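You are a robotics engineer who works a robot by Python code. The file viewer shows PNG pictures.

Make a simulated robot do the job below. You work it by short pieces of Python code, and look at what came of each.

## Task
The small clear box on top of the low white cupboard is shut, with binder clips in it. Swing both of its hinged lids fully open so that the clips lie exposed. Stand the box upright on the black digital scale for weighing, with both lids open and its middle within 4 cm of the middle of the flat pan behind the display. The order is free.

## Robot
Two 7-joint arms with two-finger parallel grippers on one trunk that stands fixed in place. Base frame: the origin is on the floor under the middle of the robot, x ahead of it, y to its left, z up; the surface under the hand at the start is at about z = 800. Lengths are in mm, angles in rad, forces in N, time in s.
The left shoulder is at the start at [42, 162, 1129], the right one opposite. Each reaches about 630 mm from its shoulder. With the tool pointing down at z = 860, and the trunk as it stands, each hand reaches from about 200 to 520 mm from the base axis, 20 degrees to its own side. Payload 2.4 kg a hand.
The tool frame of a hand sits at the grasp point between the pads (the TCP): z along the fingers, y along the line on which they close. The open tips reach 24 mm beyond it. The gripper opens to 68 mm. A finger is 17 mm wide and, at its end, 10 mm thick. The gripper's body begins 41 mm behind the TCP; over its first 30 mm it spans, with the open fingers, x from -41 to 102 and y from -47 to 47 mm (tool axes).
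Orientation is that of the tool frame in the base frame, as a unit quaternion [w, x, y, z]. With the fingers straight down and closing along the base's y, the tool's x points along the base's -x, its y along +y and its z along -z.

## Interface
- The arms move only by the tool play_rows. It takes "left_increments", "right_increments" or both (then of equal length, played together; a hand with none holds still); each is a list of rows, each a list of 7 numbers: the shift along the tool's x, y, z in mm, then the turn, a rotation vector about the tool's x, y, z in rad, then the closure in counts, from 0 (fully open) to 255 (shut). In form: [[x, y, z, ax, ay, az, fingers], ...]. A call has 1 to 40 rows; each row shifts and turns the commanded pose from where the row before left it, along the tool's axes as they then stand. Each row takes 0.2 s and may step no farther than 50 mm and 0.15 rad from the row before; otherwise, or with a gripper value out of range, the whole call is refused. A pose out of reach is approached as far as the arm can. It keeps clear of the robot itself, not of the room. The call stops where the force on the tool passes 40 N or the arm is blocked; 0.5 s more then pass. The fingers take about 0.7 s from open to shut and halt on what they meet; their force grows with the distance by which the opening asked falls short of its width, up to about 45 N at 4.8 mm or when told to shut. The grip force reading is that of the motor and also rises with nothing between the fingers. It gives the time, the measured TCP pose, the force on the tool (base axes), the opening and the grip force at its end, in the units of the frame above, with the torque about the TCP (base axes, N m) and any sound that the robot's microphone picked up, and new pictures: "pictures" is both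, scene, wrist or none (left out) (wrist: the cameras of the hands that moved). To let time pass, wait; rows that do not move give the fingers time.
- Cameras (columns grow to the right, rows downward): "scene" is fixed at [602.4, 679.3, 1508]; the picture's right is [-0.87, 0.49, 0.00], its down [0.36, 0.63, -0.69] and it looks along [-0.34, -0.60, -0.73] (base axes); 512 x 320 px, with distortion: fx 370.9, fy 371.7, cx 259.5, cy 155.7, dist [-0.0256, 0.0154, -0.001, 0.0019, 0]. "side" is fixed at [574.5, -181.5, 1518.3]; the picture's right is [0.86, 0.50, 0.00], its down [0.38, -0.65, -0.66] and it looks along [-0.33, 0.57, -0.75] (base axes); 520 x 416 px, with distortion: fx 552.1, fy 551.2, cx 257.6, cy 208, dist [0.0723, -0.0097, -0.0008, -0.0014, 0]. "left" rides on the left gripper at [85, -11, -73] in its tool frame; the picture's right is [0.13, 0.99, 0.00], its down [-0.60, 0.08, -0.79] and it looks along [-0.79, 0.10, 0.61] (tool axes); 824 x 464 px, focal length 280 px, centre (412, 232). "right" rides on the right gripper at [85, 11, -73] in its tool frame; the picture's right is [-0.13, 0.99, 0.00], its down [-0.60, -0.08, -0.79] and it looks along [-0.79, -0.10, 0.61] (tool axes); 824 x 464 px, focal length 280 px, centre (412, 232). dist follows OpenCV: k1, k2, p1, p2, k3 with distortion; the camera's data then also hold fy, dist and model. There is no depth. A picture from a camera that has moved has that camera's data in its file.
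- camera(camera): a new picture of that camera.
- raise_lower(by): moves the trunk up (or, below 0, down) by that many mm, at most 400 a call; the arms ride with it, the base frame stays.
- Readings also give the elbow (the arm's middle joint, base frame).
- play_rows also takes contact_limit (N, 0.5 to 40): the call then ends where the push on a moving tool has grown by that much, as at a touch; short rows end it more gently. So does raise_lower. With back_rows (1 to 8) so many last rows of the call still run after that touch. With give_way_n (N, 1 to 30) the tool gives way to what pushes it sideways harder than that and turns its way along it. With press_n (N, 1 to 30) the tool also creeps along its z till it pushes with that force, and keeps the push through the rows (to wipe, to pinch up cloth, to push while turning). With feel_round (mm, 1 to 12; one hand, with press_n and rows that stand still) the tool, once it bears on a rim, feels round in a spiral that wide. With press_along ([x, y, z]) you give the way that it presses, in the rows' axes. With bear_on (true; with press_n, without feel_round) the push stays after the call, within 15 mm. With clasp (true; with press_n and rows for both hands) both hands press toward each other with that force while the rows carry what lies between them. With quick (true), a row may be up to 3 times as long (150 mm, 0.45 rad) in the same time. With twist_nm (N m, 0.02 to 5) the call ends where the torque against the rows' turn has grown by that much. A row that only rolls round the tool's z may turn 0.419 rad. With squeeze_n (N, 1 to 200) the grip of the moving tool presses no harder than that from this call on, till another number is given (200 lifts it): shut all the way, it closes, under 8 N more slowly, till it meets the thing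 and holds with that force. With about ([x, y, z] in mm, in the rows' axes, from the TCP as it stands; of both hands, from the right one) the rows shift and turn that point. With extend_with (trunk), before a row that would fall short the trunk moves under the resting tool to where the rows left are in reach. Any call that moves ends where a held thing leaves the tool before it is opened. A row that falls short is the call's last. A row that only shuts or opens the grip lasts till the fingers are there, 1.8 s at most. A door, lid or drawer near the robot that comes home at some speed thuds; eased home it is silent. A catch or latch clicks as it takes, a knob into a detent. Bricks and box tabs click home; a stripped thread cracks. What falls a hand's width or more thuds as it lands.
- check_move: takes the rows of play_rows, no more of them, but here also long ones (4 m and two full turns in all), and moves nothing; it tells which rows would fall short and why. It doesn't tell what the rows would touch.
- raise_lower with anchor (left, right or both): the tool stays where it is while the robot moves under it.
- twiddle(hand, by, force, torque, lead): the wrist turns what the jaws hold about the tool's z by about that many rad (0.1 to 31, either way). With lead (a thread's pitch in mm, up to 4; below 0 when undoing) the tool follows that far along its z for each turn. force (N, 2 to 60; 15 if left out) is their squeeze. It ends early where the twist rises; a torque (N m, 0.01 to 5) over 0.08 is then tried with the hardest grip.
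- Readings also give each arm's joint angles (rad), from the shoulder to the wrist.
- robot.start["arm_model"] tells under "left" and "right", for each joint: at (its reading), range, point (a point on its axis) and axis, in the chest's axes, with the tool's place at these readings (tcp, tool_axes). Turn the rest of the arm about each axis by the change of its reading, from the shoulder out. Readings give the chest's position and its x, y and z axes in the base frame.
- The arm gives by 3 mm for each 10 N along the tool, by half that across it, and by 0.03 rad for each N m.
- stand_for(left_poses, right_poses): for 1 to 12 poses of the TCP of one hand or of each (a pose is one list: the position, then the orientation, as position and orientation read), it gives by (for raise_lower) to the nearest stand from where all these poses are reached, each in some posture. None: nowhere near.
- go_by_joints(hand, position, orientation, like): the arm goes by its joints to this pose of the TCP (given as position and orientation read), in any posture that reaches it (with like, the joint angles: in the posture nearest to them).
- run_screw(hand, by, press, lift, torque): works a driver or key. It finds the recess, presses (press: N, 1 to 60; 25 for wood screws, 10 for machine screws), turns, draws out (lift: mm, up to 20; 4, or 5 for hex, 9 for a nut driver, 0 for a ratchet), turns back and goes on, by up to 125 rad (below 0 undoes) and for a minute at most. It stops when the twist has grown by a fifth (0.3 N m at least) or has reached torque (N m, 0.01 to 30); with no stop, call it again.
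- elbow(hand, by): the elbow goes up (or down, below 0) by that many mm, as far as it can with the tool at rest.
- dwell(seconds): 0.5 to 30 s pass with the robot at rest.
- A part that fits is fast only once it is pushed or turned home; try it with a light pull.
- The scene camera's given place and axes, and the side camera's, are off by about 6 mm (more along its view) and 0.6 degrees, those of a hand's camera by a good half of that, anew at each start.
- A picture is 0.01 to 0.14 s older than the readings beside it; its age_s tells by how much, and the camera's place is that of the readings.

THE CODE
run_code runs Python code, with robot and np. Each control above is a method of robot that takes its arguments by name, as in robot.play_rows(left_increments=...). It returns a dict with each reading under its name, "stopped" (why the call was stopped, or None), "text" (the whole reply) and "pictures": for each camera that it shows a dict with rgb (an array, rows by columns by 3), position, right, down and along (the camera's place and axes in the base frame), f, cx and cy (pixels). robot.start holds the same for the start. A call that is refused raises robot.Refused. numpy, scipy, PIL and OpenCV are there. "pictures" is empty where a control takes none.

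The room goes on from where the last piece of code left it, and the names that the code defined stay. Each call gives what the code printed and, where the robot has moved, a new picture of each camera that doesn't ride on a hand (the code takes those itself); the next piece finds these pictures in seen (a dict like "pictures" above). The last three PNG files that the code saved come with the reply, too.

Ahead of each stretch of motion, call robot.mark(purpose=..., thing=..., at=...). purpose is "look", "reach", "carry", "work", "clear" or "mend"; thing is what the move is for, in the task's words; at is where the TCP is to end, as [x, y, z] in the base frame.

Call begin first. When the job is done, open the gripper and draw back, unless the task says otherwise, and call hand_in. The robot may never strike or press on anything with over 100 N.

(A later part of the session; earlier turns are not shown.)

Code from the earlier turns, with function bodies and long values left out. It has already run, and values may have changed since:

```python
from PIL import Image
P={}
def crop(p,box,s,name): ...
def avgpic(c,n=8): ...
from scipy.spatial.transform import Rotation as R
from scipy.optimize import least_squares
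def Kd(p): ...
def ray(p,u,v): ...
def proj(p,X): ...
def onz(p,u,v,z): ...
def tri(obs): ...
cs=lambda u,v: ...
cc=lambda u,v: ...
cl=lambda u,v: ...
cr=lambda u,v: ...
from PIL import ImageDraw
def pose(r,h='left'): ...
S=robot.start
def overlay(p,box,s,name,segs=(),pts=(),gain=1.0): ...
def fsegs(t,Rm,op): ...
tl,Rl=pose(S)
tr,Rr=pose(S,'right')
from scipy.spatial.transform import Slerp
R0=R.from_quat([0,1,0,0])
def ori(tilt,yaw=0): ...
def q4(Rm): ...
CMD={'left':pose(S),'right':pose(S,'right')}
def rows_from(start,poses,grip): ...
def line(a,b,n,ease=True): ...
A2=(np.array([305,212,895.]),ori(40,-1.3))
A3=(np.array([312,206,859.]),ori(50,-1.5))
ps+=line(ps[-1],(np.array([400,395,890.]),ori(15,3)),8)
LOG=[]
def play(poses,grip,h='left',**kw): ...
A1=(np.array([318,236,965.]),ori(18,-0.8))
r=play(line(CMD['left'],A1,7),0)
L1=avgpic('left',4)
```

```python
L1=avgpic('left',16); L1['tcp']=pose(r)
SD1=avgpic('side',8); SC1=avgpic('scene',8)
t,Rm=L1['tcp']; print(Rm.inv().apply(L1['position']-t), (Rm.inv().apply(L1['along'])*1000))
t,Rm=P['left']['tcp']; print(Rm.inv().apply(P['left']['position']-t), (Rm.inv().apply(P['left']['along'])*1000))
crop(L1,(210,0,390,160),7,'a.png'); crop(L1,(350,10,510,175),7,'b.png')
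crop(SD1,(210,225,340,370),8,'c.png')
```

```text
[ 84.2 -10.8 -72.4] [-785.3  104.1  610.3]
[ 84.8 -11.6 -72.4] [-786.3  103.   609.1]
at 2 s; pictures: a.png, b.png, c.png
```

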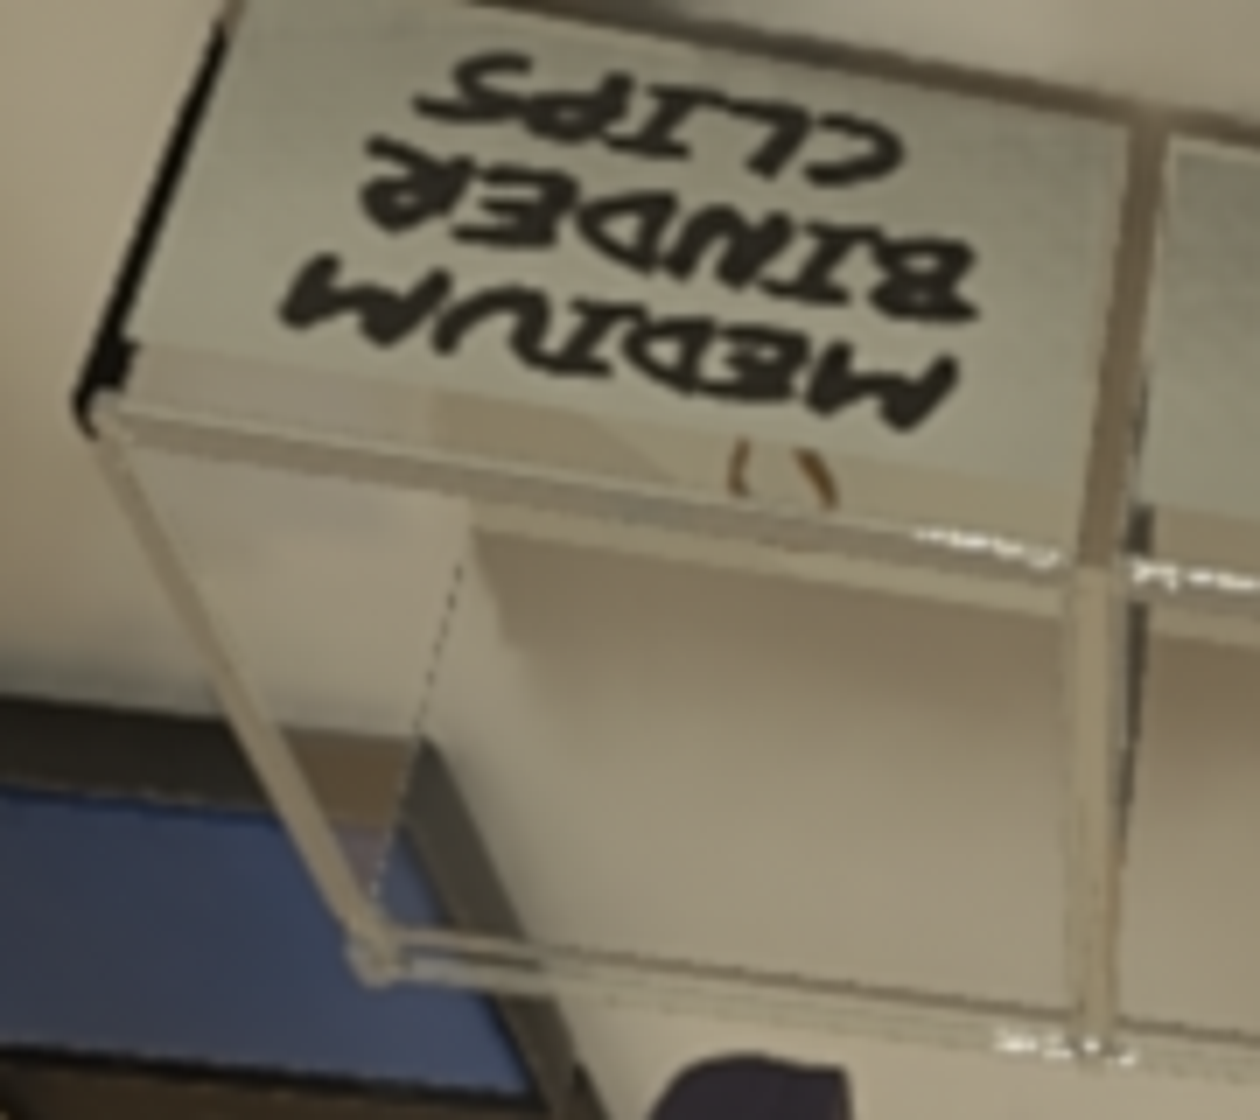

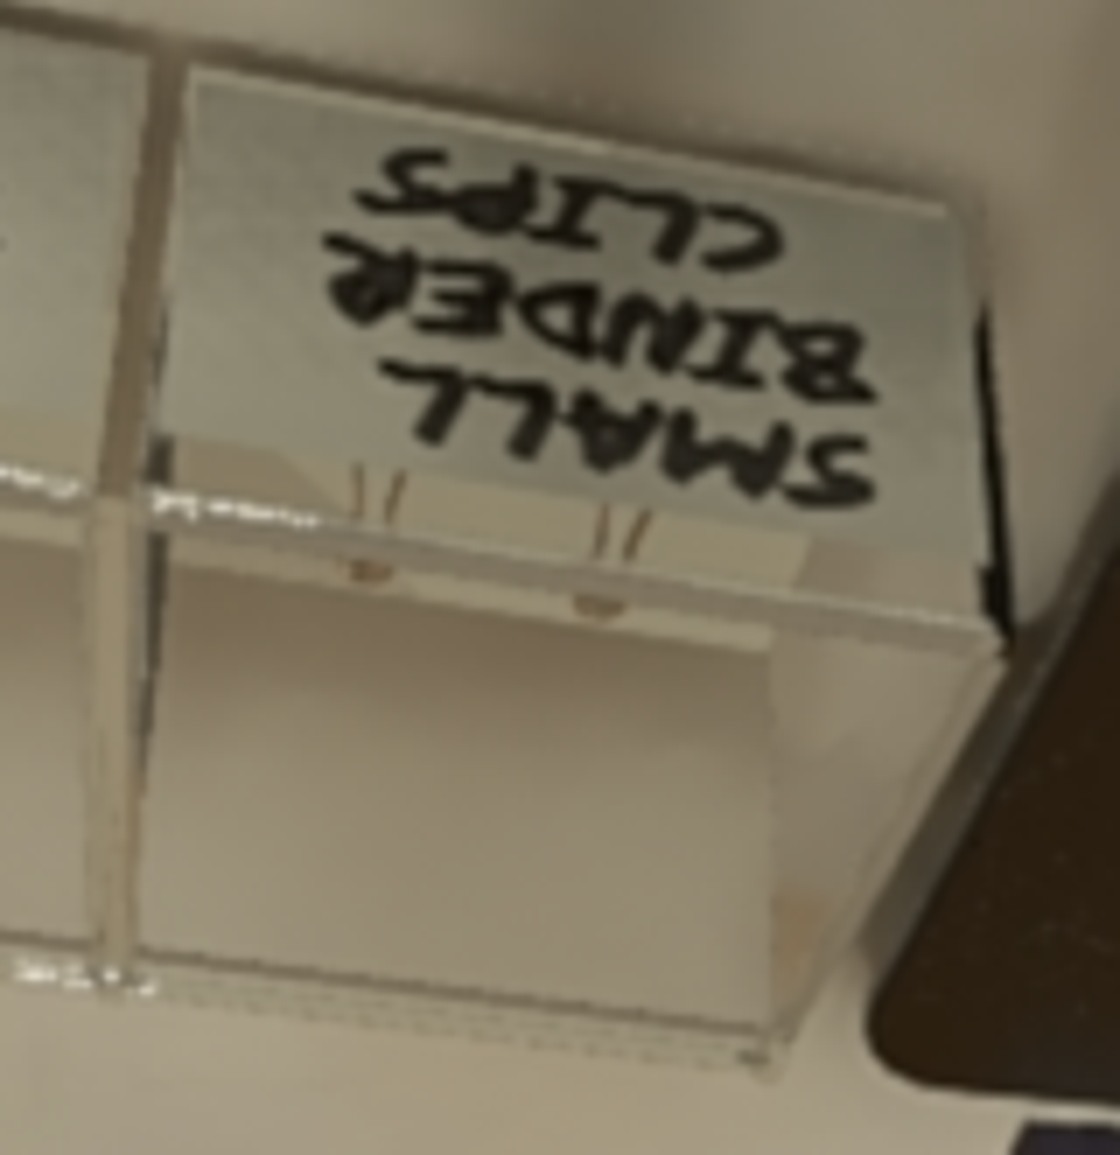

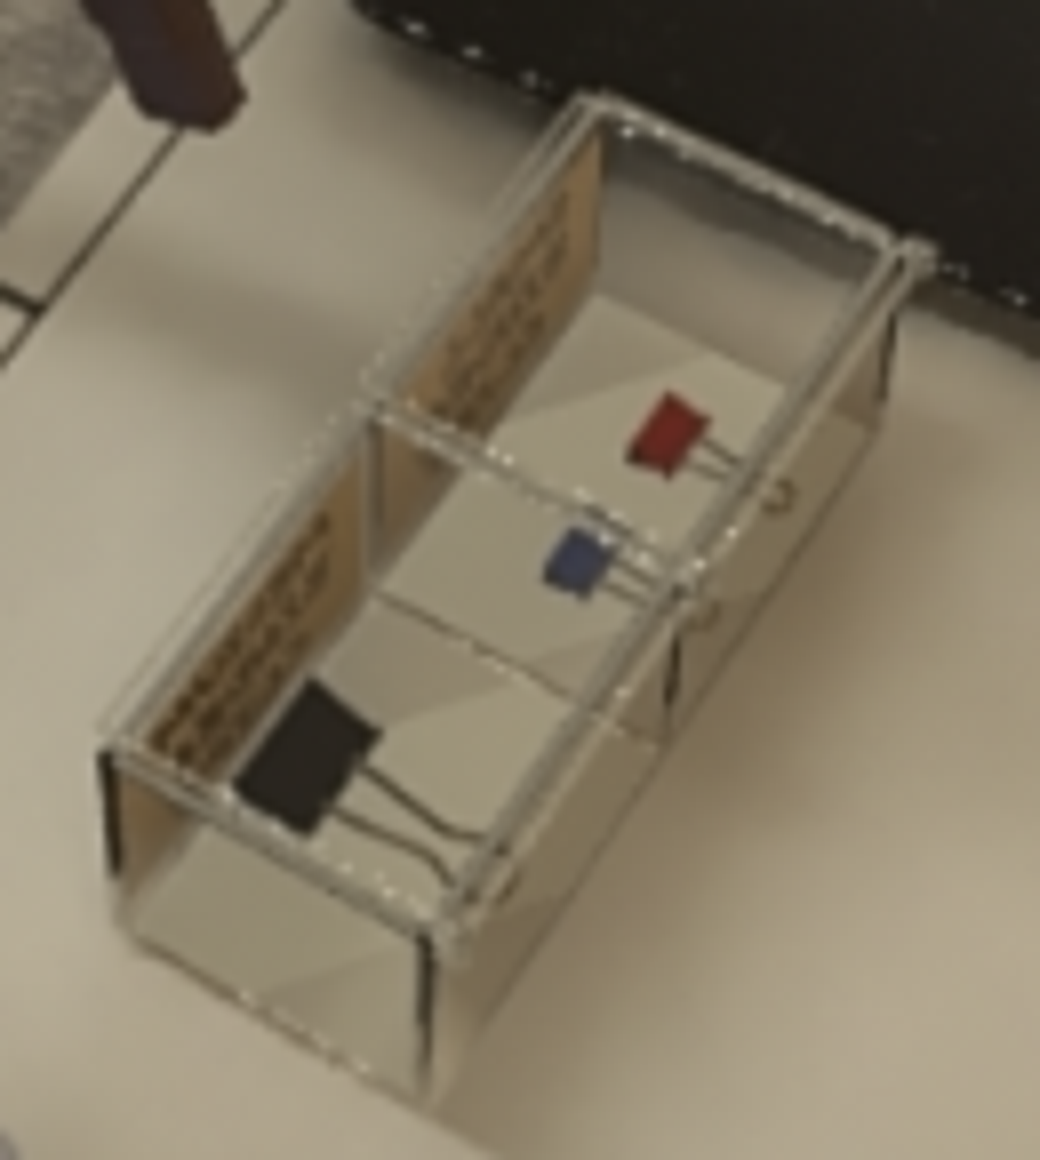

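```python
A2=(np.array([310,208,864.]),ori(48,-1.6))
r=play(line(CMD['left'],A2,8),0)
print(r['left_joint angles'],r['chest position'])
L2=avgpic('left',16); L2['tcp']=pose(r); SD2=avgpic('side',8); SC2=avgpic('scene',8)
t,Rm=L2['tcp']; print(Rm.inv().apply(L2['position']-t), (Rm.inv().apply(L2['along'])*1000))
crop(L2,(0,0,824,464),2,'a.png'); crop(L2,(200,20,640,260),4,'b.png')
```

```text
stopped None t 4.6 pos [308.8 207.9 863.5] err [-1.2 -0.1 -0.5] rot err [ 0.2 -0.   0.1] F [-1.1, -0.2, 0.2] T [-0.02, 0.0, -0.02] open 67.9 0.1
[-1.157, 2.274, 0.173, 2.426, -0.255, -1.19, 2.356] [28.4, 1.8, 1129.4]
[ 84.9 -11.4 -73.7] [-786.4  104.5  608.7]
at 5 s; pictures: scene, side, a.png, b.png
```

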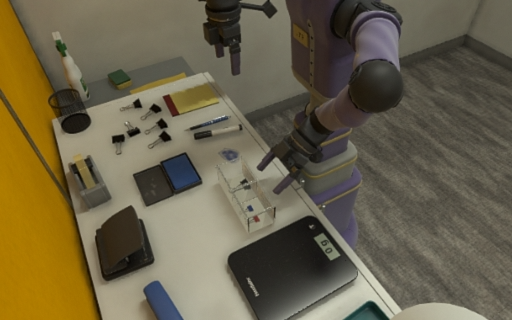

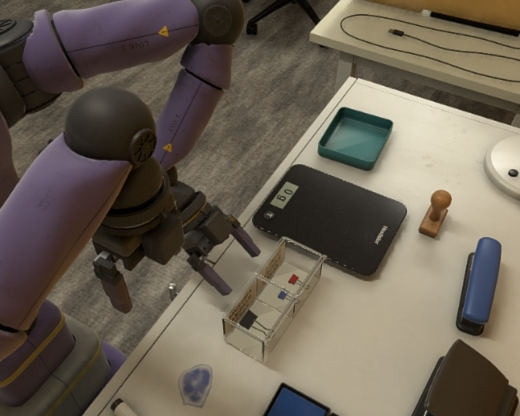

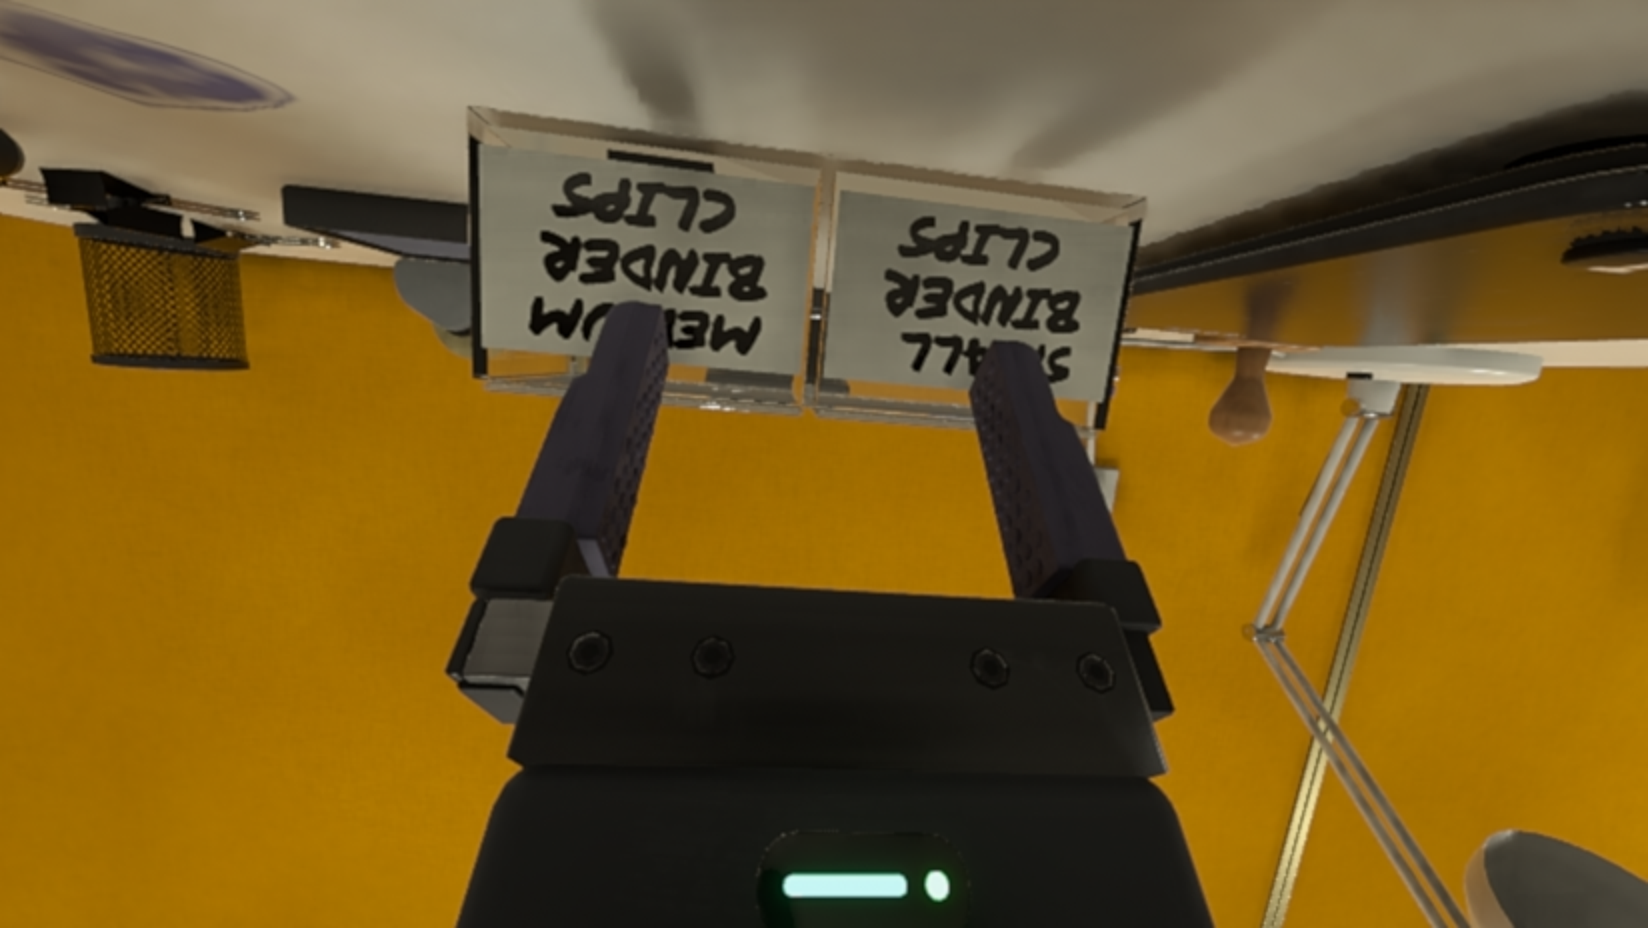

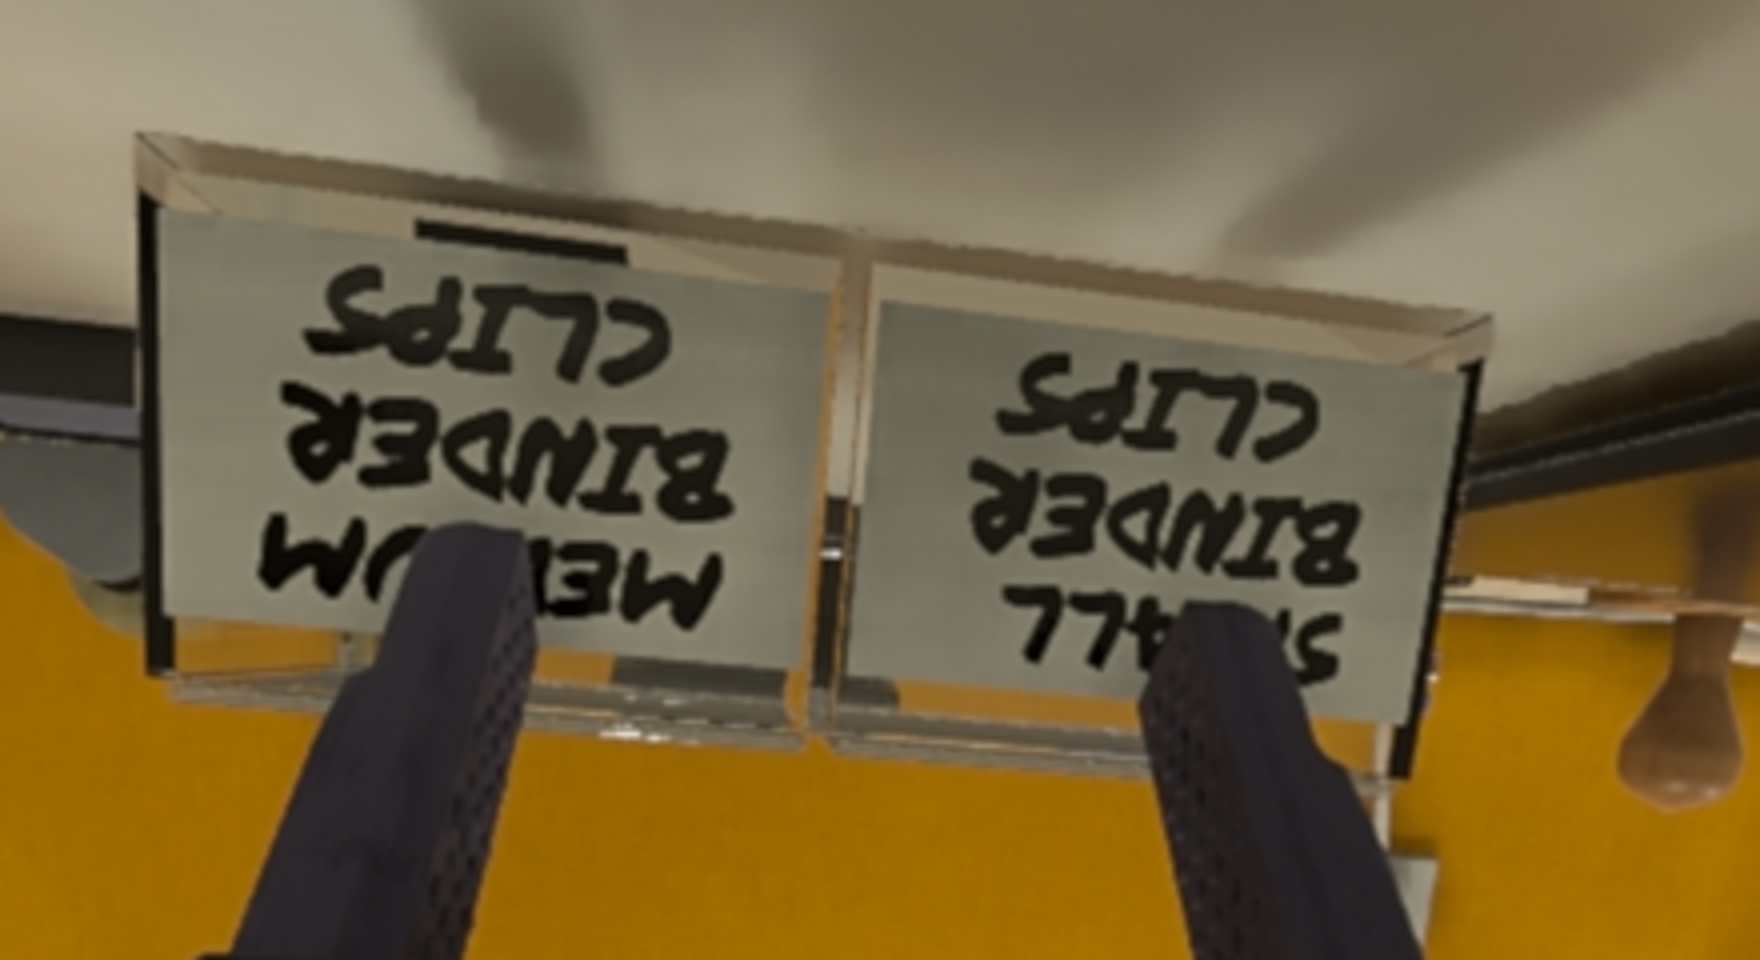

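```python
R2=avgpic('right',16); R2['tcp']=pose(r,'right')
crop(R2,(480,0,730,130),6,'a.png')
crop(SD2,(185,215,335,370),8,'b.png')
crop(SC2,(210,145,310,240),11,'c.png')
```

```text
at 5 s; pictures: a.png, b.png, c.png
```

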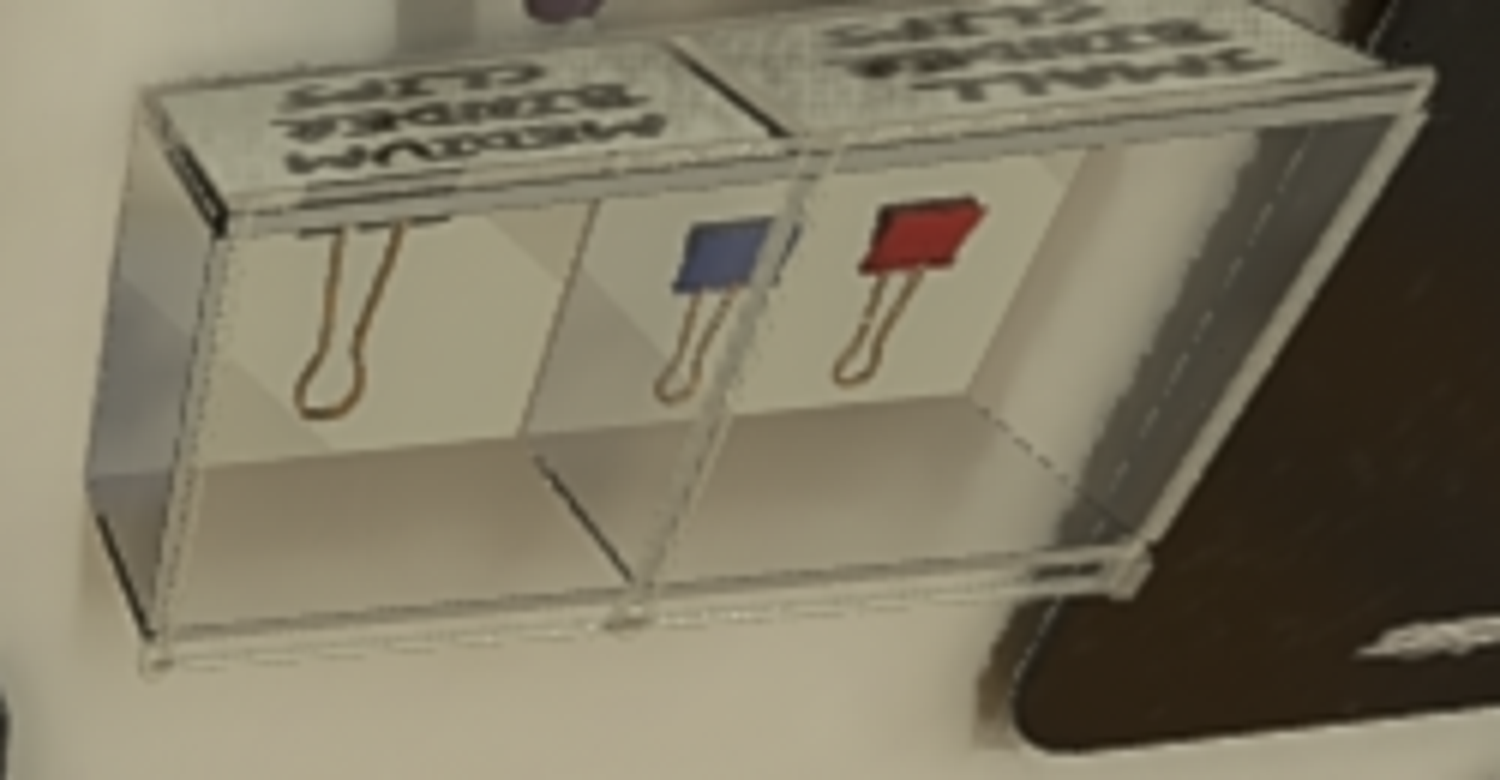

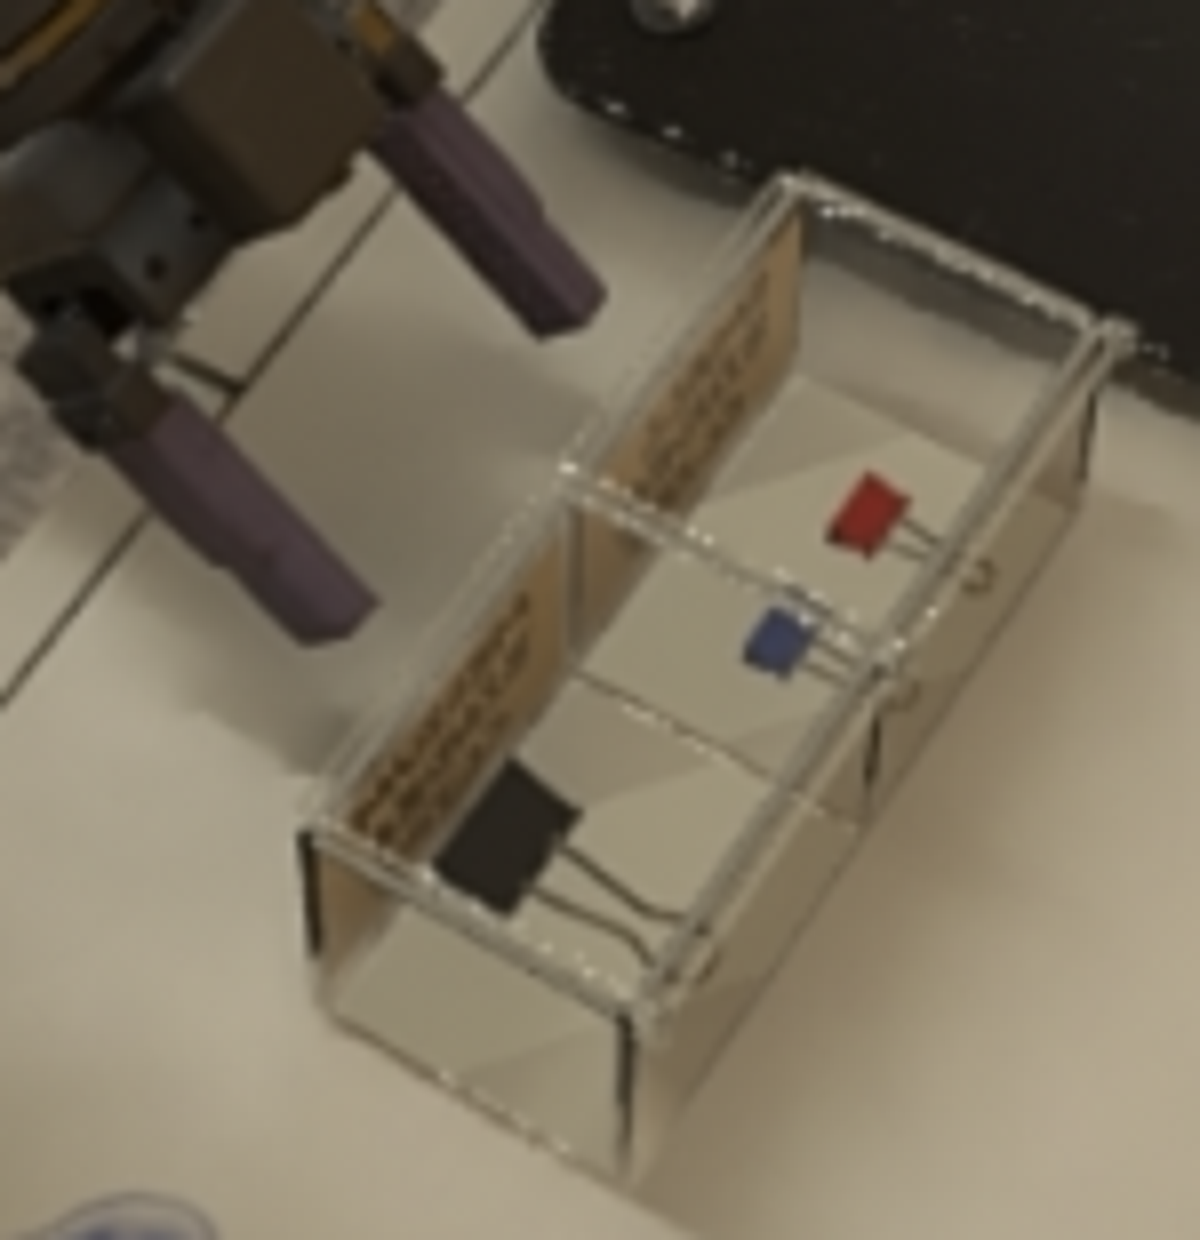

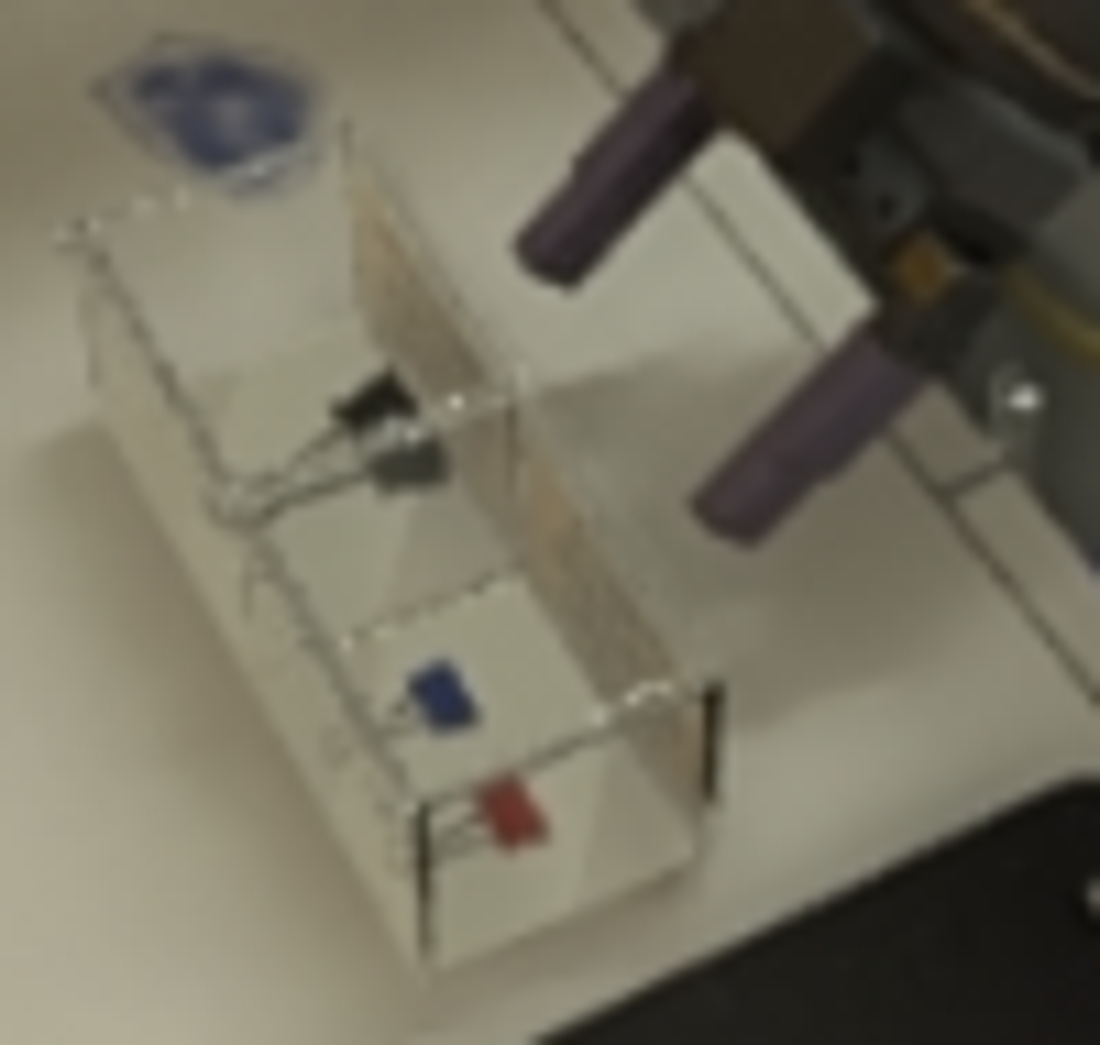

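```python
def cv(p,x0,y0,s): return lambda u,v:(p,x0+u/s-.5,y0+v/s-.5)
l2=cv(L2,200,20,4); l1a=cv(L1,210,0,7); l1b=cv(L1,350,10,7); sd=cv(SD2,185,215,8); sc=cv(SC2,210,145,11); r2=cv(R2,480,0,6); l0=cv(P['left'],180,0,6); lf=cv(L2,230,130,4)
l1f=cv(L1,0,0,2); l2f=cv(L2,0,0,2); l0f=cv(P['left'],0,0,1); sd0=cv(SD2,235,20,9)
for p,n in [(L2,'L2'),(L1,'L1'),(P['left'],'L0'),(SD2,'sd'),(SC2,'sc'),(R2,'R')]: p['n']=n
cor={ # (back, side, top)
(0,-1,0):[l2(135,130),sd(315,1005),r2(143,90),l0(240,5)],
(0,1,0):[l2(1495,315),l1b(975,190),sc(705,858),l0(1174,190)],
(0,-1,1):[l2(146,675),l1a(70,405),sd(298,832),r2(213,225),l0(78,118)],
(0,1,1):[l2(1411,778),l1b(1018,638),sc(722,683),l0(1150,305)],
(1,-1,1):[sd(632,1015),r2(146,637),l0(225,528),l1a(345,935)],
(1,1,1):[sc(415,803),r2(1152,550),l0(1137,668),l1b(790,1035)],
(1,-1,0):[sd(630,1190),r2(85,487)],
(1,1,0):[sd(1085,510),sc(425,975)]}
lab=[[l2(165,615),l1a(128,340)],[l2(1405,722),l1b(988,565)],[l2(846,675),l1b(163,437)],[l2(312,340),l1a(425,102)],[l2(1003,420),l1b(365,195)],[l2(722,505),l1a(965,308)],[l2(1352,570),l1b(865,390)],[l2(1010,595),l1b(388,368)],[l2(715,560),l1a(948,368)],[l2(268,578),l1a(290,318)]]
free=[[l2f(297,100),cv(P['right'],0,0,1)(413,55)][:1]+[sc(93,90)],
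 [l1f(1095,326),l0f(448.5,140),cv(SD2,240,150,6)(847,510),cv(SC2,215,205,7)(265,575)],
 [l1f(1163,445),l2f(1240,415),cv(SD2,0,0,1)(441,199)],
 [l1f(1311,774),l2f(1263,634),l0f(601,367)],
 [l1f(1266,455),l2f(1360,375),l0f(551,219),cv(SD2,0,0,1)(513.5,173)],
 [sd(868,515),sc(512,812),l0(1028,362),r2(922,235)]]
fin={(-1,-1,0):[sd(381,601),lf(416,210),sc(528,272)],(-1,1,0):[sd(583,326),lf(1020,268),sc(690,505)],(1,-1,0):[lf(403,92),sc(572,292)],(1,1,0):[lf(1066,160),sd(541,339)]}
fin0={(-1,1,0):[sd0(578,565)],(1,1,0):[sd0(473,528)]}
lip=[l2(167,698),l2(805,750),l2(830,753),l2(1140,778),l1a(160,418),l1a(1000,548),l1b(230,512),l1b(950,618),sd(308,803),sd(568,465),sd(787,178),sc(520,372),r2(615,160),r2(1430,68),l0(1050,288)]
names=['x0','y0','z0','yaw','L','D','H','lipx','lipz','fg','fl','fw']
x_init=np.r_[[345,206,802,-1.5,165,64,57,-2,3,34,24,8.5],np.zeros(24),np.zeros(18),np.tile([0,30.],len(lab)),np.concatenate([tri(o)[0] for o in free])]
def adj(p,d,d2=None):
    q=dict(p)
    if 'tcp' in p: Rt=p['tcp'][1]; dp=Rt.apply(d[:3]); dr=Rt.apply(np.radians(d[3:]))
    else: dp=d[:3]; dr=np.radians(d[3:])
    if d2 is not None: dp=dp+d2[:3]; dr=dr+np.radians(d2[3:])
    Q=R.from_rotvec(dr); q['position']=p['position']+dp
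    for k in ('right','down','along'): q[k]=Q.apply(p[k])
    return q
def cams(x):
    c=x[12:36].reshape(4,6); e=x[36:54].reshape(3,6)
    return {'L0':adj(P['left'],c[0],e[0]),'L1':adj(L1,c[0],e[1]),'L2':adj(L2,c[0],e[2]),'R':adj(R2,c[1]),'sd':adj(SD2,c[2]),'sc':adj(SC2,c[3])}
def res(x):
    x0,y0,z0,yaw,L,D,H,lx,lz,fg,fl,fw=x[:12]; C=cams(x); Rb=R.from_euler('z',yaw,degrees=True); B=lambda v:np.array([x0,y0,z0])+Rb.apply(v)
    o=[]
    def add(X,obs,sg=.6):
        for p,u,v in obs: o.extend((proj(C[p['n']],X)[0]-[u,v])/sg)
    for (b,s,t),obs in cor.items(): add(B([b*D,s*L/2,t*H]),obs)
    k=54
    for obs in lab: add(B([-.2,x[k],x[k+1]]),obs,.5); k+=2
    for obs in free: add(x[k:k+3],obs,.9); k+=3
    for (a,s,_),obs in fin.items(): add(L2['tcp'][0]+L2['tcp'][1].apply([a*fw,s*fg,fl]),obs,.7)
    for (a,s,_),obs in fin0.items(): add(tl+Rl.apply([a*fw,s*fg,fl]),obs,1)
    for p,u,v in lip:
        a,b=proj(C[p['n']],[B([lx,-80,H+lz]),B([lx,80,H+lz])]); d=(b-a)/np.linalg.norm(b-a); w=np.array([u,v])-a; o.append((d[0]*w[1]-d[1]*w[0])/.6)
    c=x[12:36].reshape(4,6)
    o.extend((c[:2]/[2.5,2.5,2.5,.35,.35,.35]).ravel()); o.extend((c[2:]/[6,6,6,.6,.6,.6]).ravel()); o.extend((x[36:54].reshape(3,6)/[.6,.6,.6,.1,.1,.1]).ravel())
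    o.extend([(fg-34)/1,(fl-24)/.7,(fw-8.3)/.4])
    return np.array(o)
sol=least_squares(res,x_init,loss='soft_l1'); X=sol.x
sig=np.sqrt(np.diag(np.linalg.inv(sol.jac.T@sol.jac)))
for n,v,s in zip(names,X,sig): print(n,round(v,2),round(s,2))
print(X[12:36].reshape(4,6).round(2).tolist(), X[36:54]); print(np.sqrt(np.mean(sol.fun**2)),np.abs(sol.fun).max())
print('corner',L2['tcp'][0]+L2['tcp'][1].apply([-X[11],0,X[10]]))
```

```text
x0 349.12 0.8
y0 205.55 0.27
z0 800.2 0.61
yaw -2.13 0.19
L 166.07 0.7
D 64.45 0.46
H 61.02 0.39
lipx -2.28 0.27
lipz 2.36 0.26
fg 34.75 0.31
fl 23.51 0.8
fw 8.02 0.2
[[-2.97, -0.18, 2.41, -0.29, 0.12, -0.01], [-4.15, 0.35, 3.67, 0.3, 0.15, 0.61], [0.6, 0.36, -1.69, 0.1, 0.04, -0.18], [1.93, -3.77, 0.08, -0.02, -0.04, 0.44]] [-0.1  0.1  0.2  0.   0.   0.  -0.1  0.1  0.1  0.  -0.   0.1  1.  -0.2
 -0.1  0.  -0.  -0.1]
1.046473286488211 11.699168777149554
corner [331.6 207.3 853.7]
at 5 s; pictures: none, as the robot has not moved
```

```python
print([(i,round(v,1)) for i,v in enumerate(sol.fun) if abs(v)>2])
C=cams(X); Rb=R.from_euler('z',X[3],degrees=True); O=X[:3].copy(); B=lambda v:O+Rb.apply(v); Bi=lambda w:Rb.inv().apply(np.array(w)-O)
cal=lambda o:[(C[p['n']],u,v) for p,u,v in o]
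for o in [[sd(650,1025),r2(156,664),l0(243,555),l1a(375,965)],[sd(1120,338),r2(1128,578),l1b(765,1062),l0(1118,692)],[r2(626,618),l0(697,622),l1a(1092,1052),sd(890,672)]]:
    Xh,e=tri(cal(o)); print('hinge',Xh,Bi(Xh),e)
s6=cv(SD2,240,150,6); c7=cv(SC2,215,205,7)
for n,o in {'disp far +y':[s6(354,217),c7(810,390),l1f(1497,27)],'disp far -y':[s6(256,355),c7(692,231),l1f(1343,0)],'disp near -y':[s6(178,323),c7(757,195)],'disp near +y':[s6(278,188),c7(879,352)],'button':[s6(174,390),c7(679,152)],'logo':free[1]}.items():
    print(n,*tri(cal(o)))
for u,v in [(130,475),(690,735),(830,705),(995,385),(950,305),(400,90),(295,112),(85,395)]: print(onz(C['sd'],*s6(u,v)[1:],819))
Lb,Db,Hb=X[4:7]
def boxsegs(B,ang=(0,0)):
    s=[]
    for z in (0,Hb):
        c=[[0,-Lb/2,z],[0,Lb/2,z],[Db,Lb/2,z],[Db,-Lb/2,z]]
        s+=[(B(c[i]),B(c[(i+1)%4])) for i in range(4)]
    s+=[(B([a,b,0]),B([a,b,Hb])) for a in (0,Db) for b in (-Lb/2,Lb/2)]
    return s
overlay(C['sd'],(185,215,335,370),8,'a.png',boxsegs(B)+fsegs(*L2['tcp'],69))
overlay(C['L2'],(200,20,640,260),4,'b.png',boxsegs(B)+fsegs(*L2['tcp'],69))
overlay(C['sc'],(210,145,310,240),11,'c.png',boxsegs(B)+fsegs(*L2['tcp'],69))
```

```text
[(11, np.float64(-3.2)), (33, np.float64(2.8)), (101, np.float64(11.7))]
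hinge [414.2 121.4 862.5] [ 68.2 -81.7  62.3] [array([ 0.6, -0.6]), array([-0.5, -0. ]), array([-0.1,  0.1]), array([-0.7, -0.7])]
hinge [420.7 283.6 862.3] [68.6 80.7 62.1] [array([ 0.1, -0.4]), array([-0.8, -0.3]), array([-0.,  0.]), array([-0. ,  0.2])]
hinge [417.3 201.9 861.3] [68.3 -1.1 61.1] [array([-0.8, -0.1]), array([-0.6,  0.1]), array([-0.9, -1.5]), array([ 1.2, -1.3])]
disp far +y [305.6 430.5 818. ] [array([0.2, 0.1]), array([-0.3, -0.1]), array([ 1.8, -1. ])]
disp far -y [305.2 372.4 819.6] [array([ 0.6, -2. ]), array([0.4, 0.1]), array([-7.9, -1.5])]
disp near -y [280.2 369.9 816.8] [array([-0.1, -0.1]), array([-0.1,  0.1])]
disp near +y [280.1 430.7 817.1] [array([-0., -0.]), array([-0.1,  0. ])]
button [292.6 346.2 818.3] [array([0.1, 0.1]), array([ 0., -0.])]
logo [469.6 401.1 817.1] [array([ 0.1, -0.5]), array([ 0.7, -0.4]), array([ 0.3, -0.2]), array([-0.7, -0.5])]
[297.2 313.2 819. ]
[462.4 310.4 819. ]
[489.5 336.8 819. ]
[488.4 460.7 819. ]
[467.1 482.9 819. ]
[293.5 483.5 819. ]
[270.5 459.4 819. ]
[272.2 331.8 819. ]
at 5 s; pictures: a.png, b.png, c.png
```

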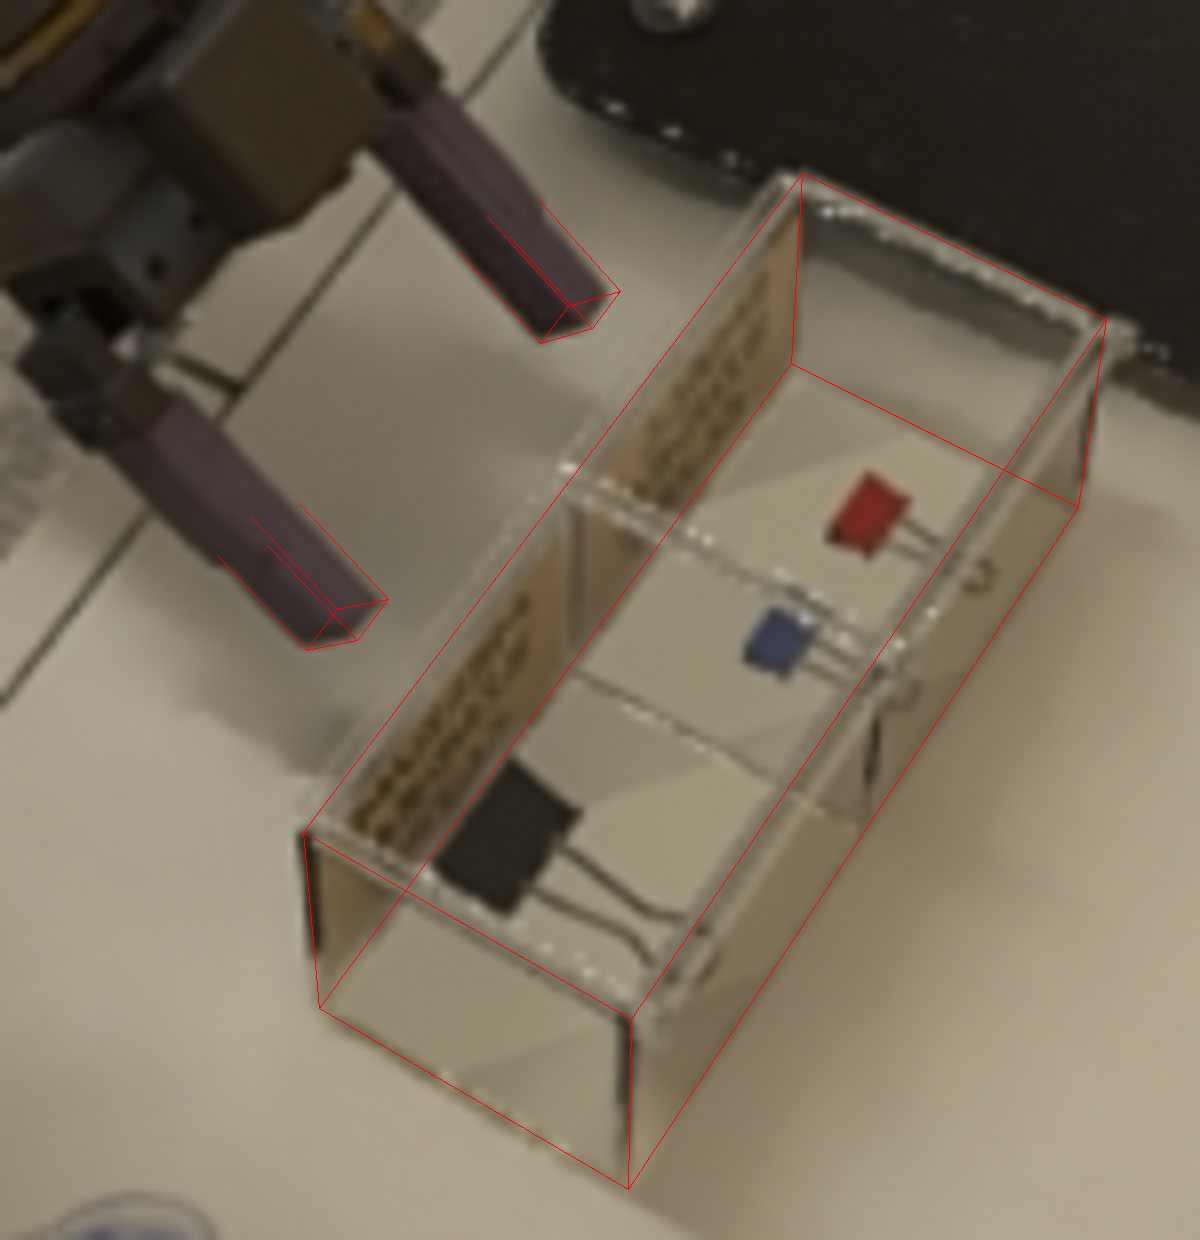

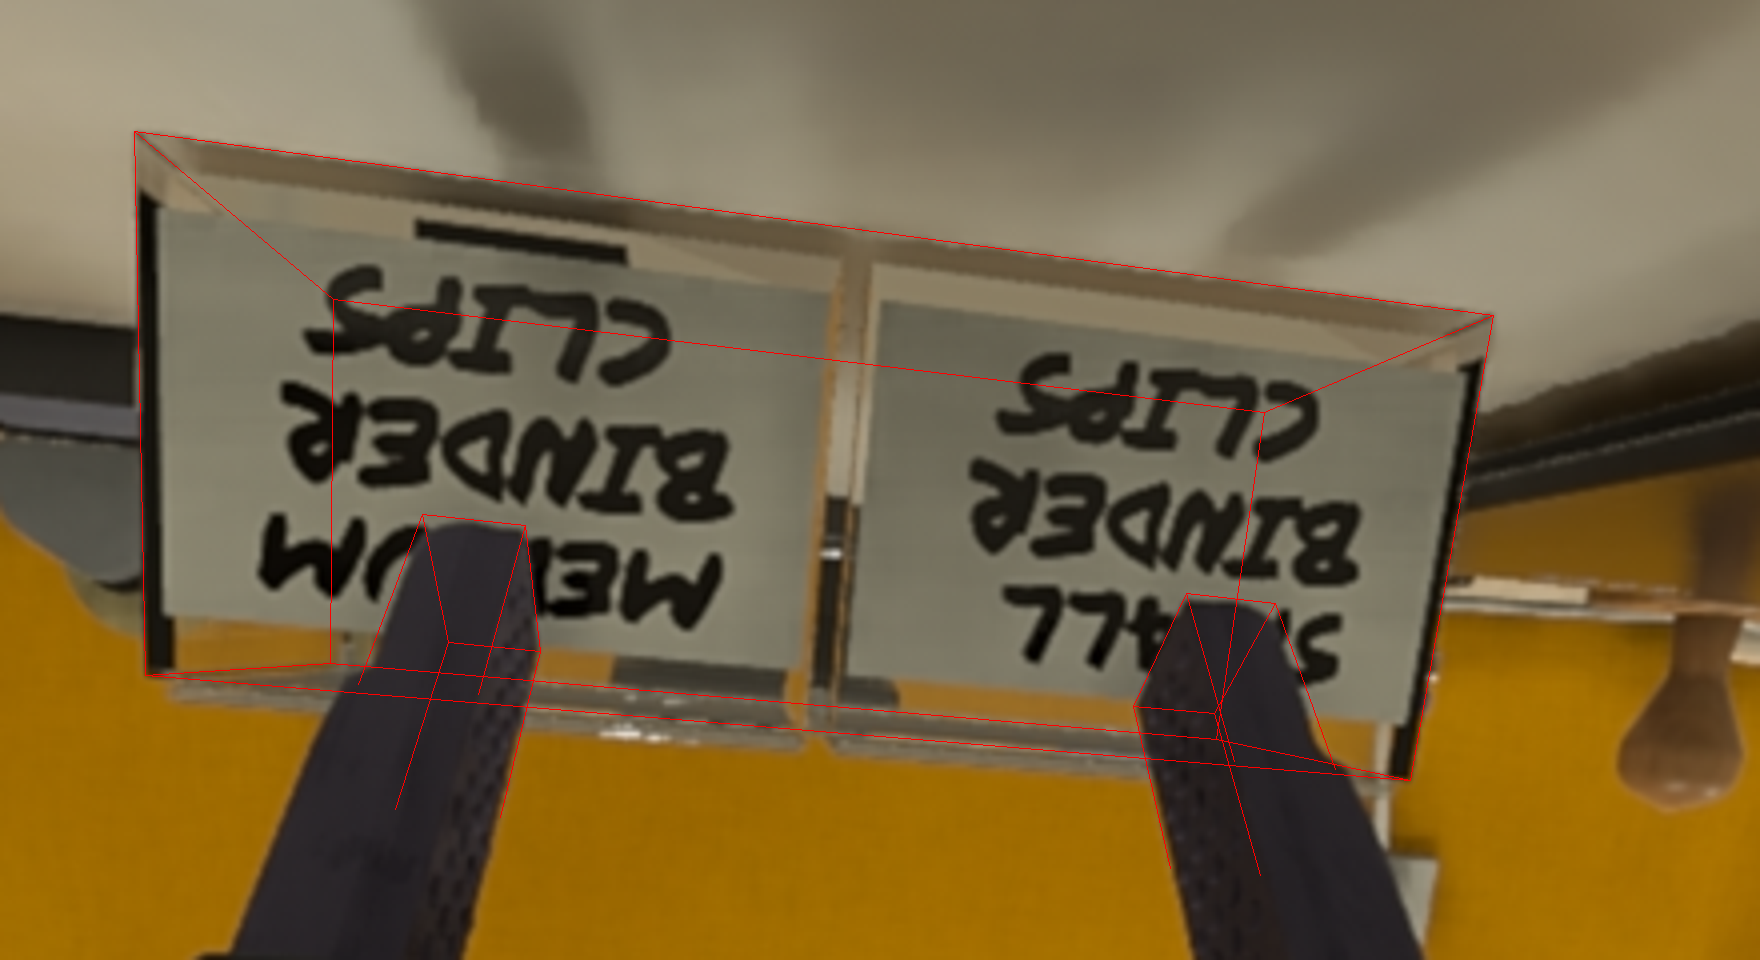

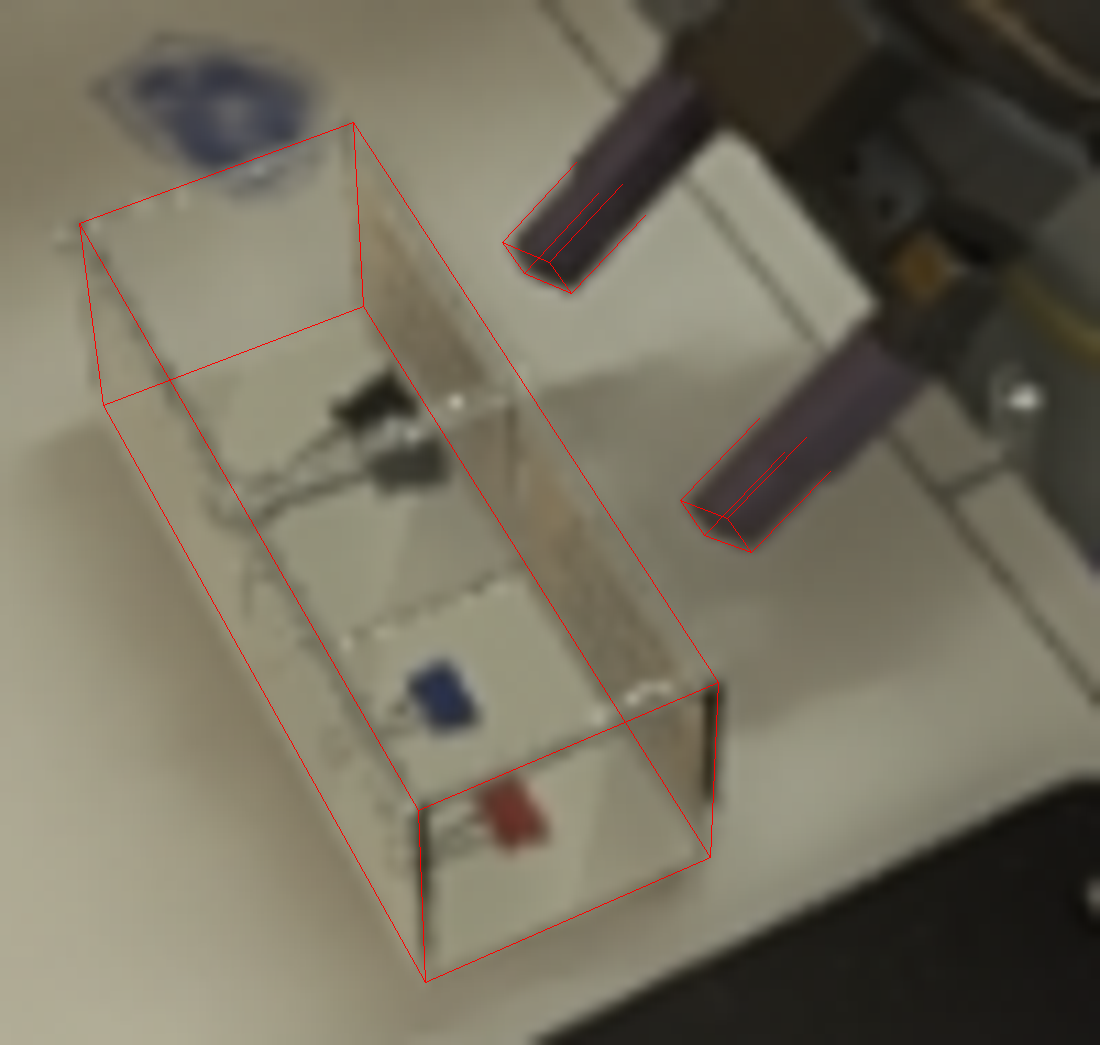

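```python
CN=np.array([-8.0,0,23.5]); YAW=X[3]
OFF=CMD['left'][0]-L2['tcp'][0]   # commanded minus measured
def cpose(u,h,tilt,v=0):
    Rm=ori(tilt,YAW); return (B([u,v,h])-Rm.apply(CN)+OFF,Rm)
def shots(r,n=8):
    Lp=avgpic('left',n); Lp['tcp']=pose(r); Rp=avgpic('right',n); Rp['tcp']=pose(r,'right'); c=X[12:36].reshape(4,6)
    return {'L':adj(Lp,c[0]),'R':adj(Rp,c[1]),'sd':adj(avgpic('side',n),c[2]),'sc':adj(avgpic('scene',n),c[3])}
T=cpose(-0.4,55.5,48); print(T[0])
robot.mark(purpose='reach',thing='front lips of the clear box lids',at=[float(v) for v in T[0]])
r=play(line(CMD['left'],T,4),0)
V=shots(r); t,Rm=pose(r); print('corner',Bi(t+Rm.apply(CN)))
overlay(V['sd'],(185,215,335,370),8,'a.png',boxsegs(B))
overlay(V['L'],(200,20,640,260),4,'b.png',boxsegs(B))
overlay(V['R'],(480,0,730,130),6,'c.png')
```

```text
[327.1 206.5 866. ]
stopped None t 5.6 pos [325.  205.7 866.6] err [-2.1 -0.8  0.6] rot err [0.1 0.2 0.3] F [0.1, 0.3, -0.4] T [-0.03, 0.0, 0.0] open 67.9 0.0
corner [-1.3 -0.6 56.5]
at 6 s; pictures: scene, side, a.png, b.png, c.png
```

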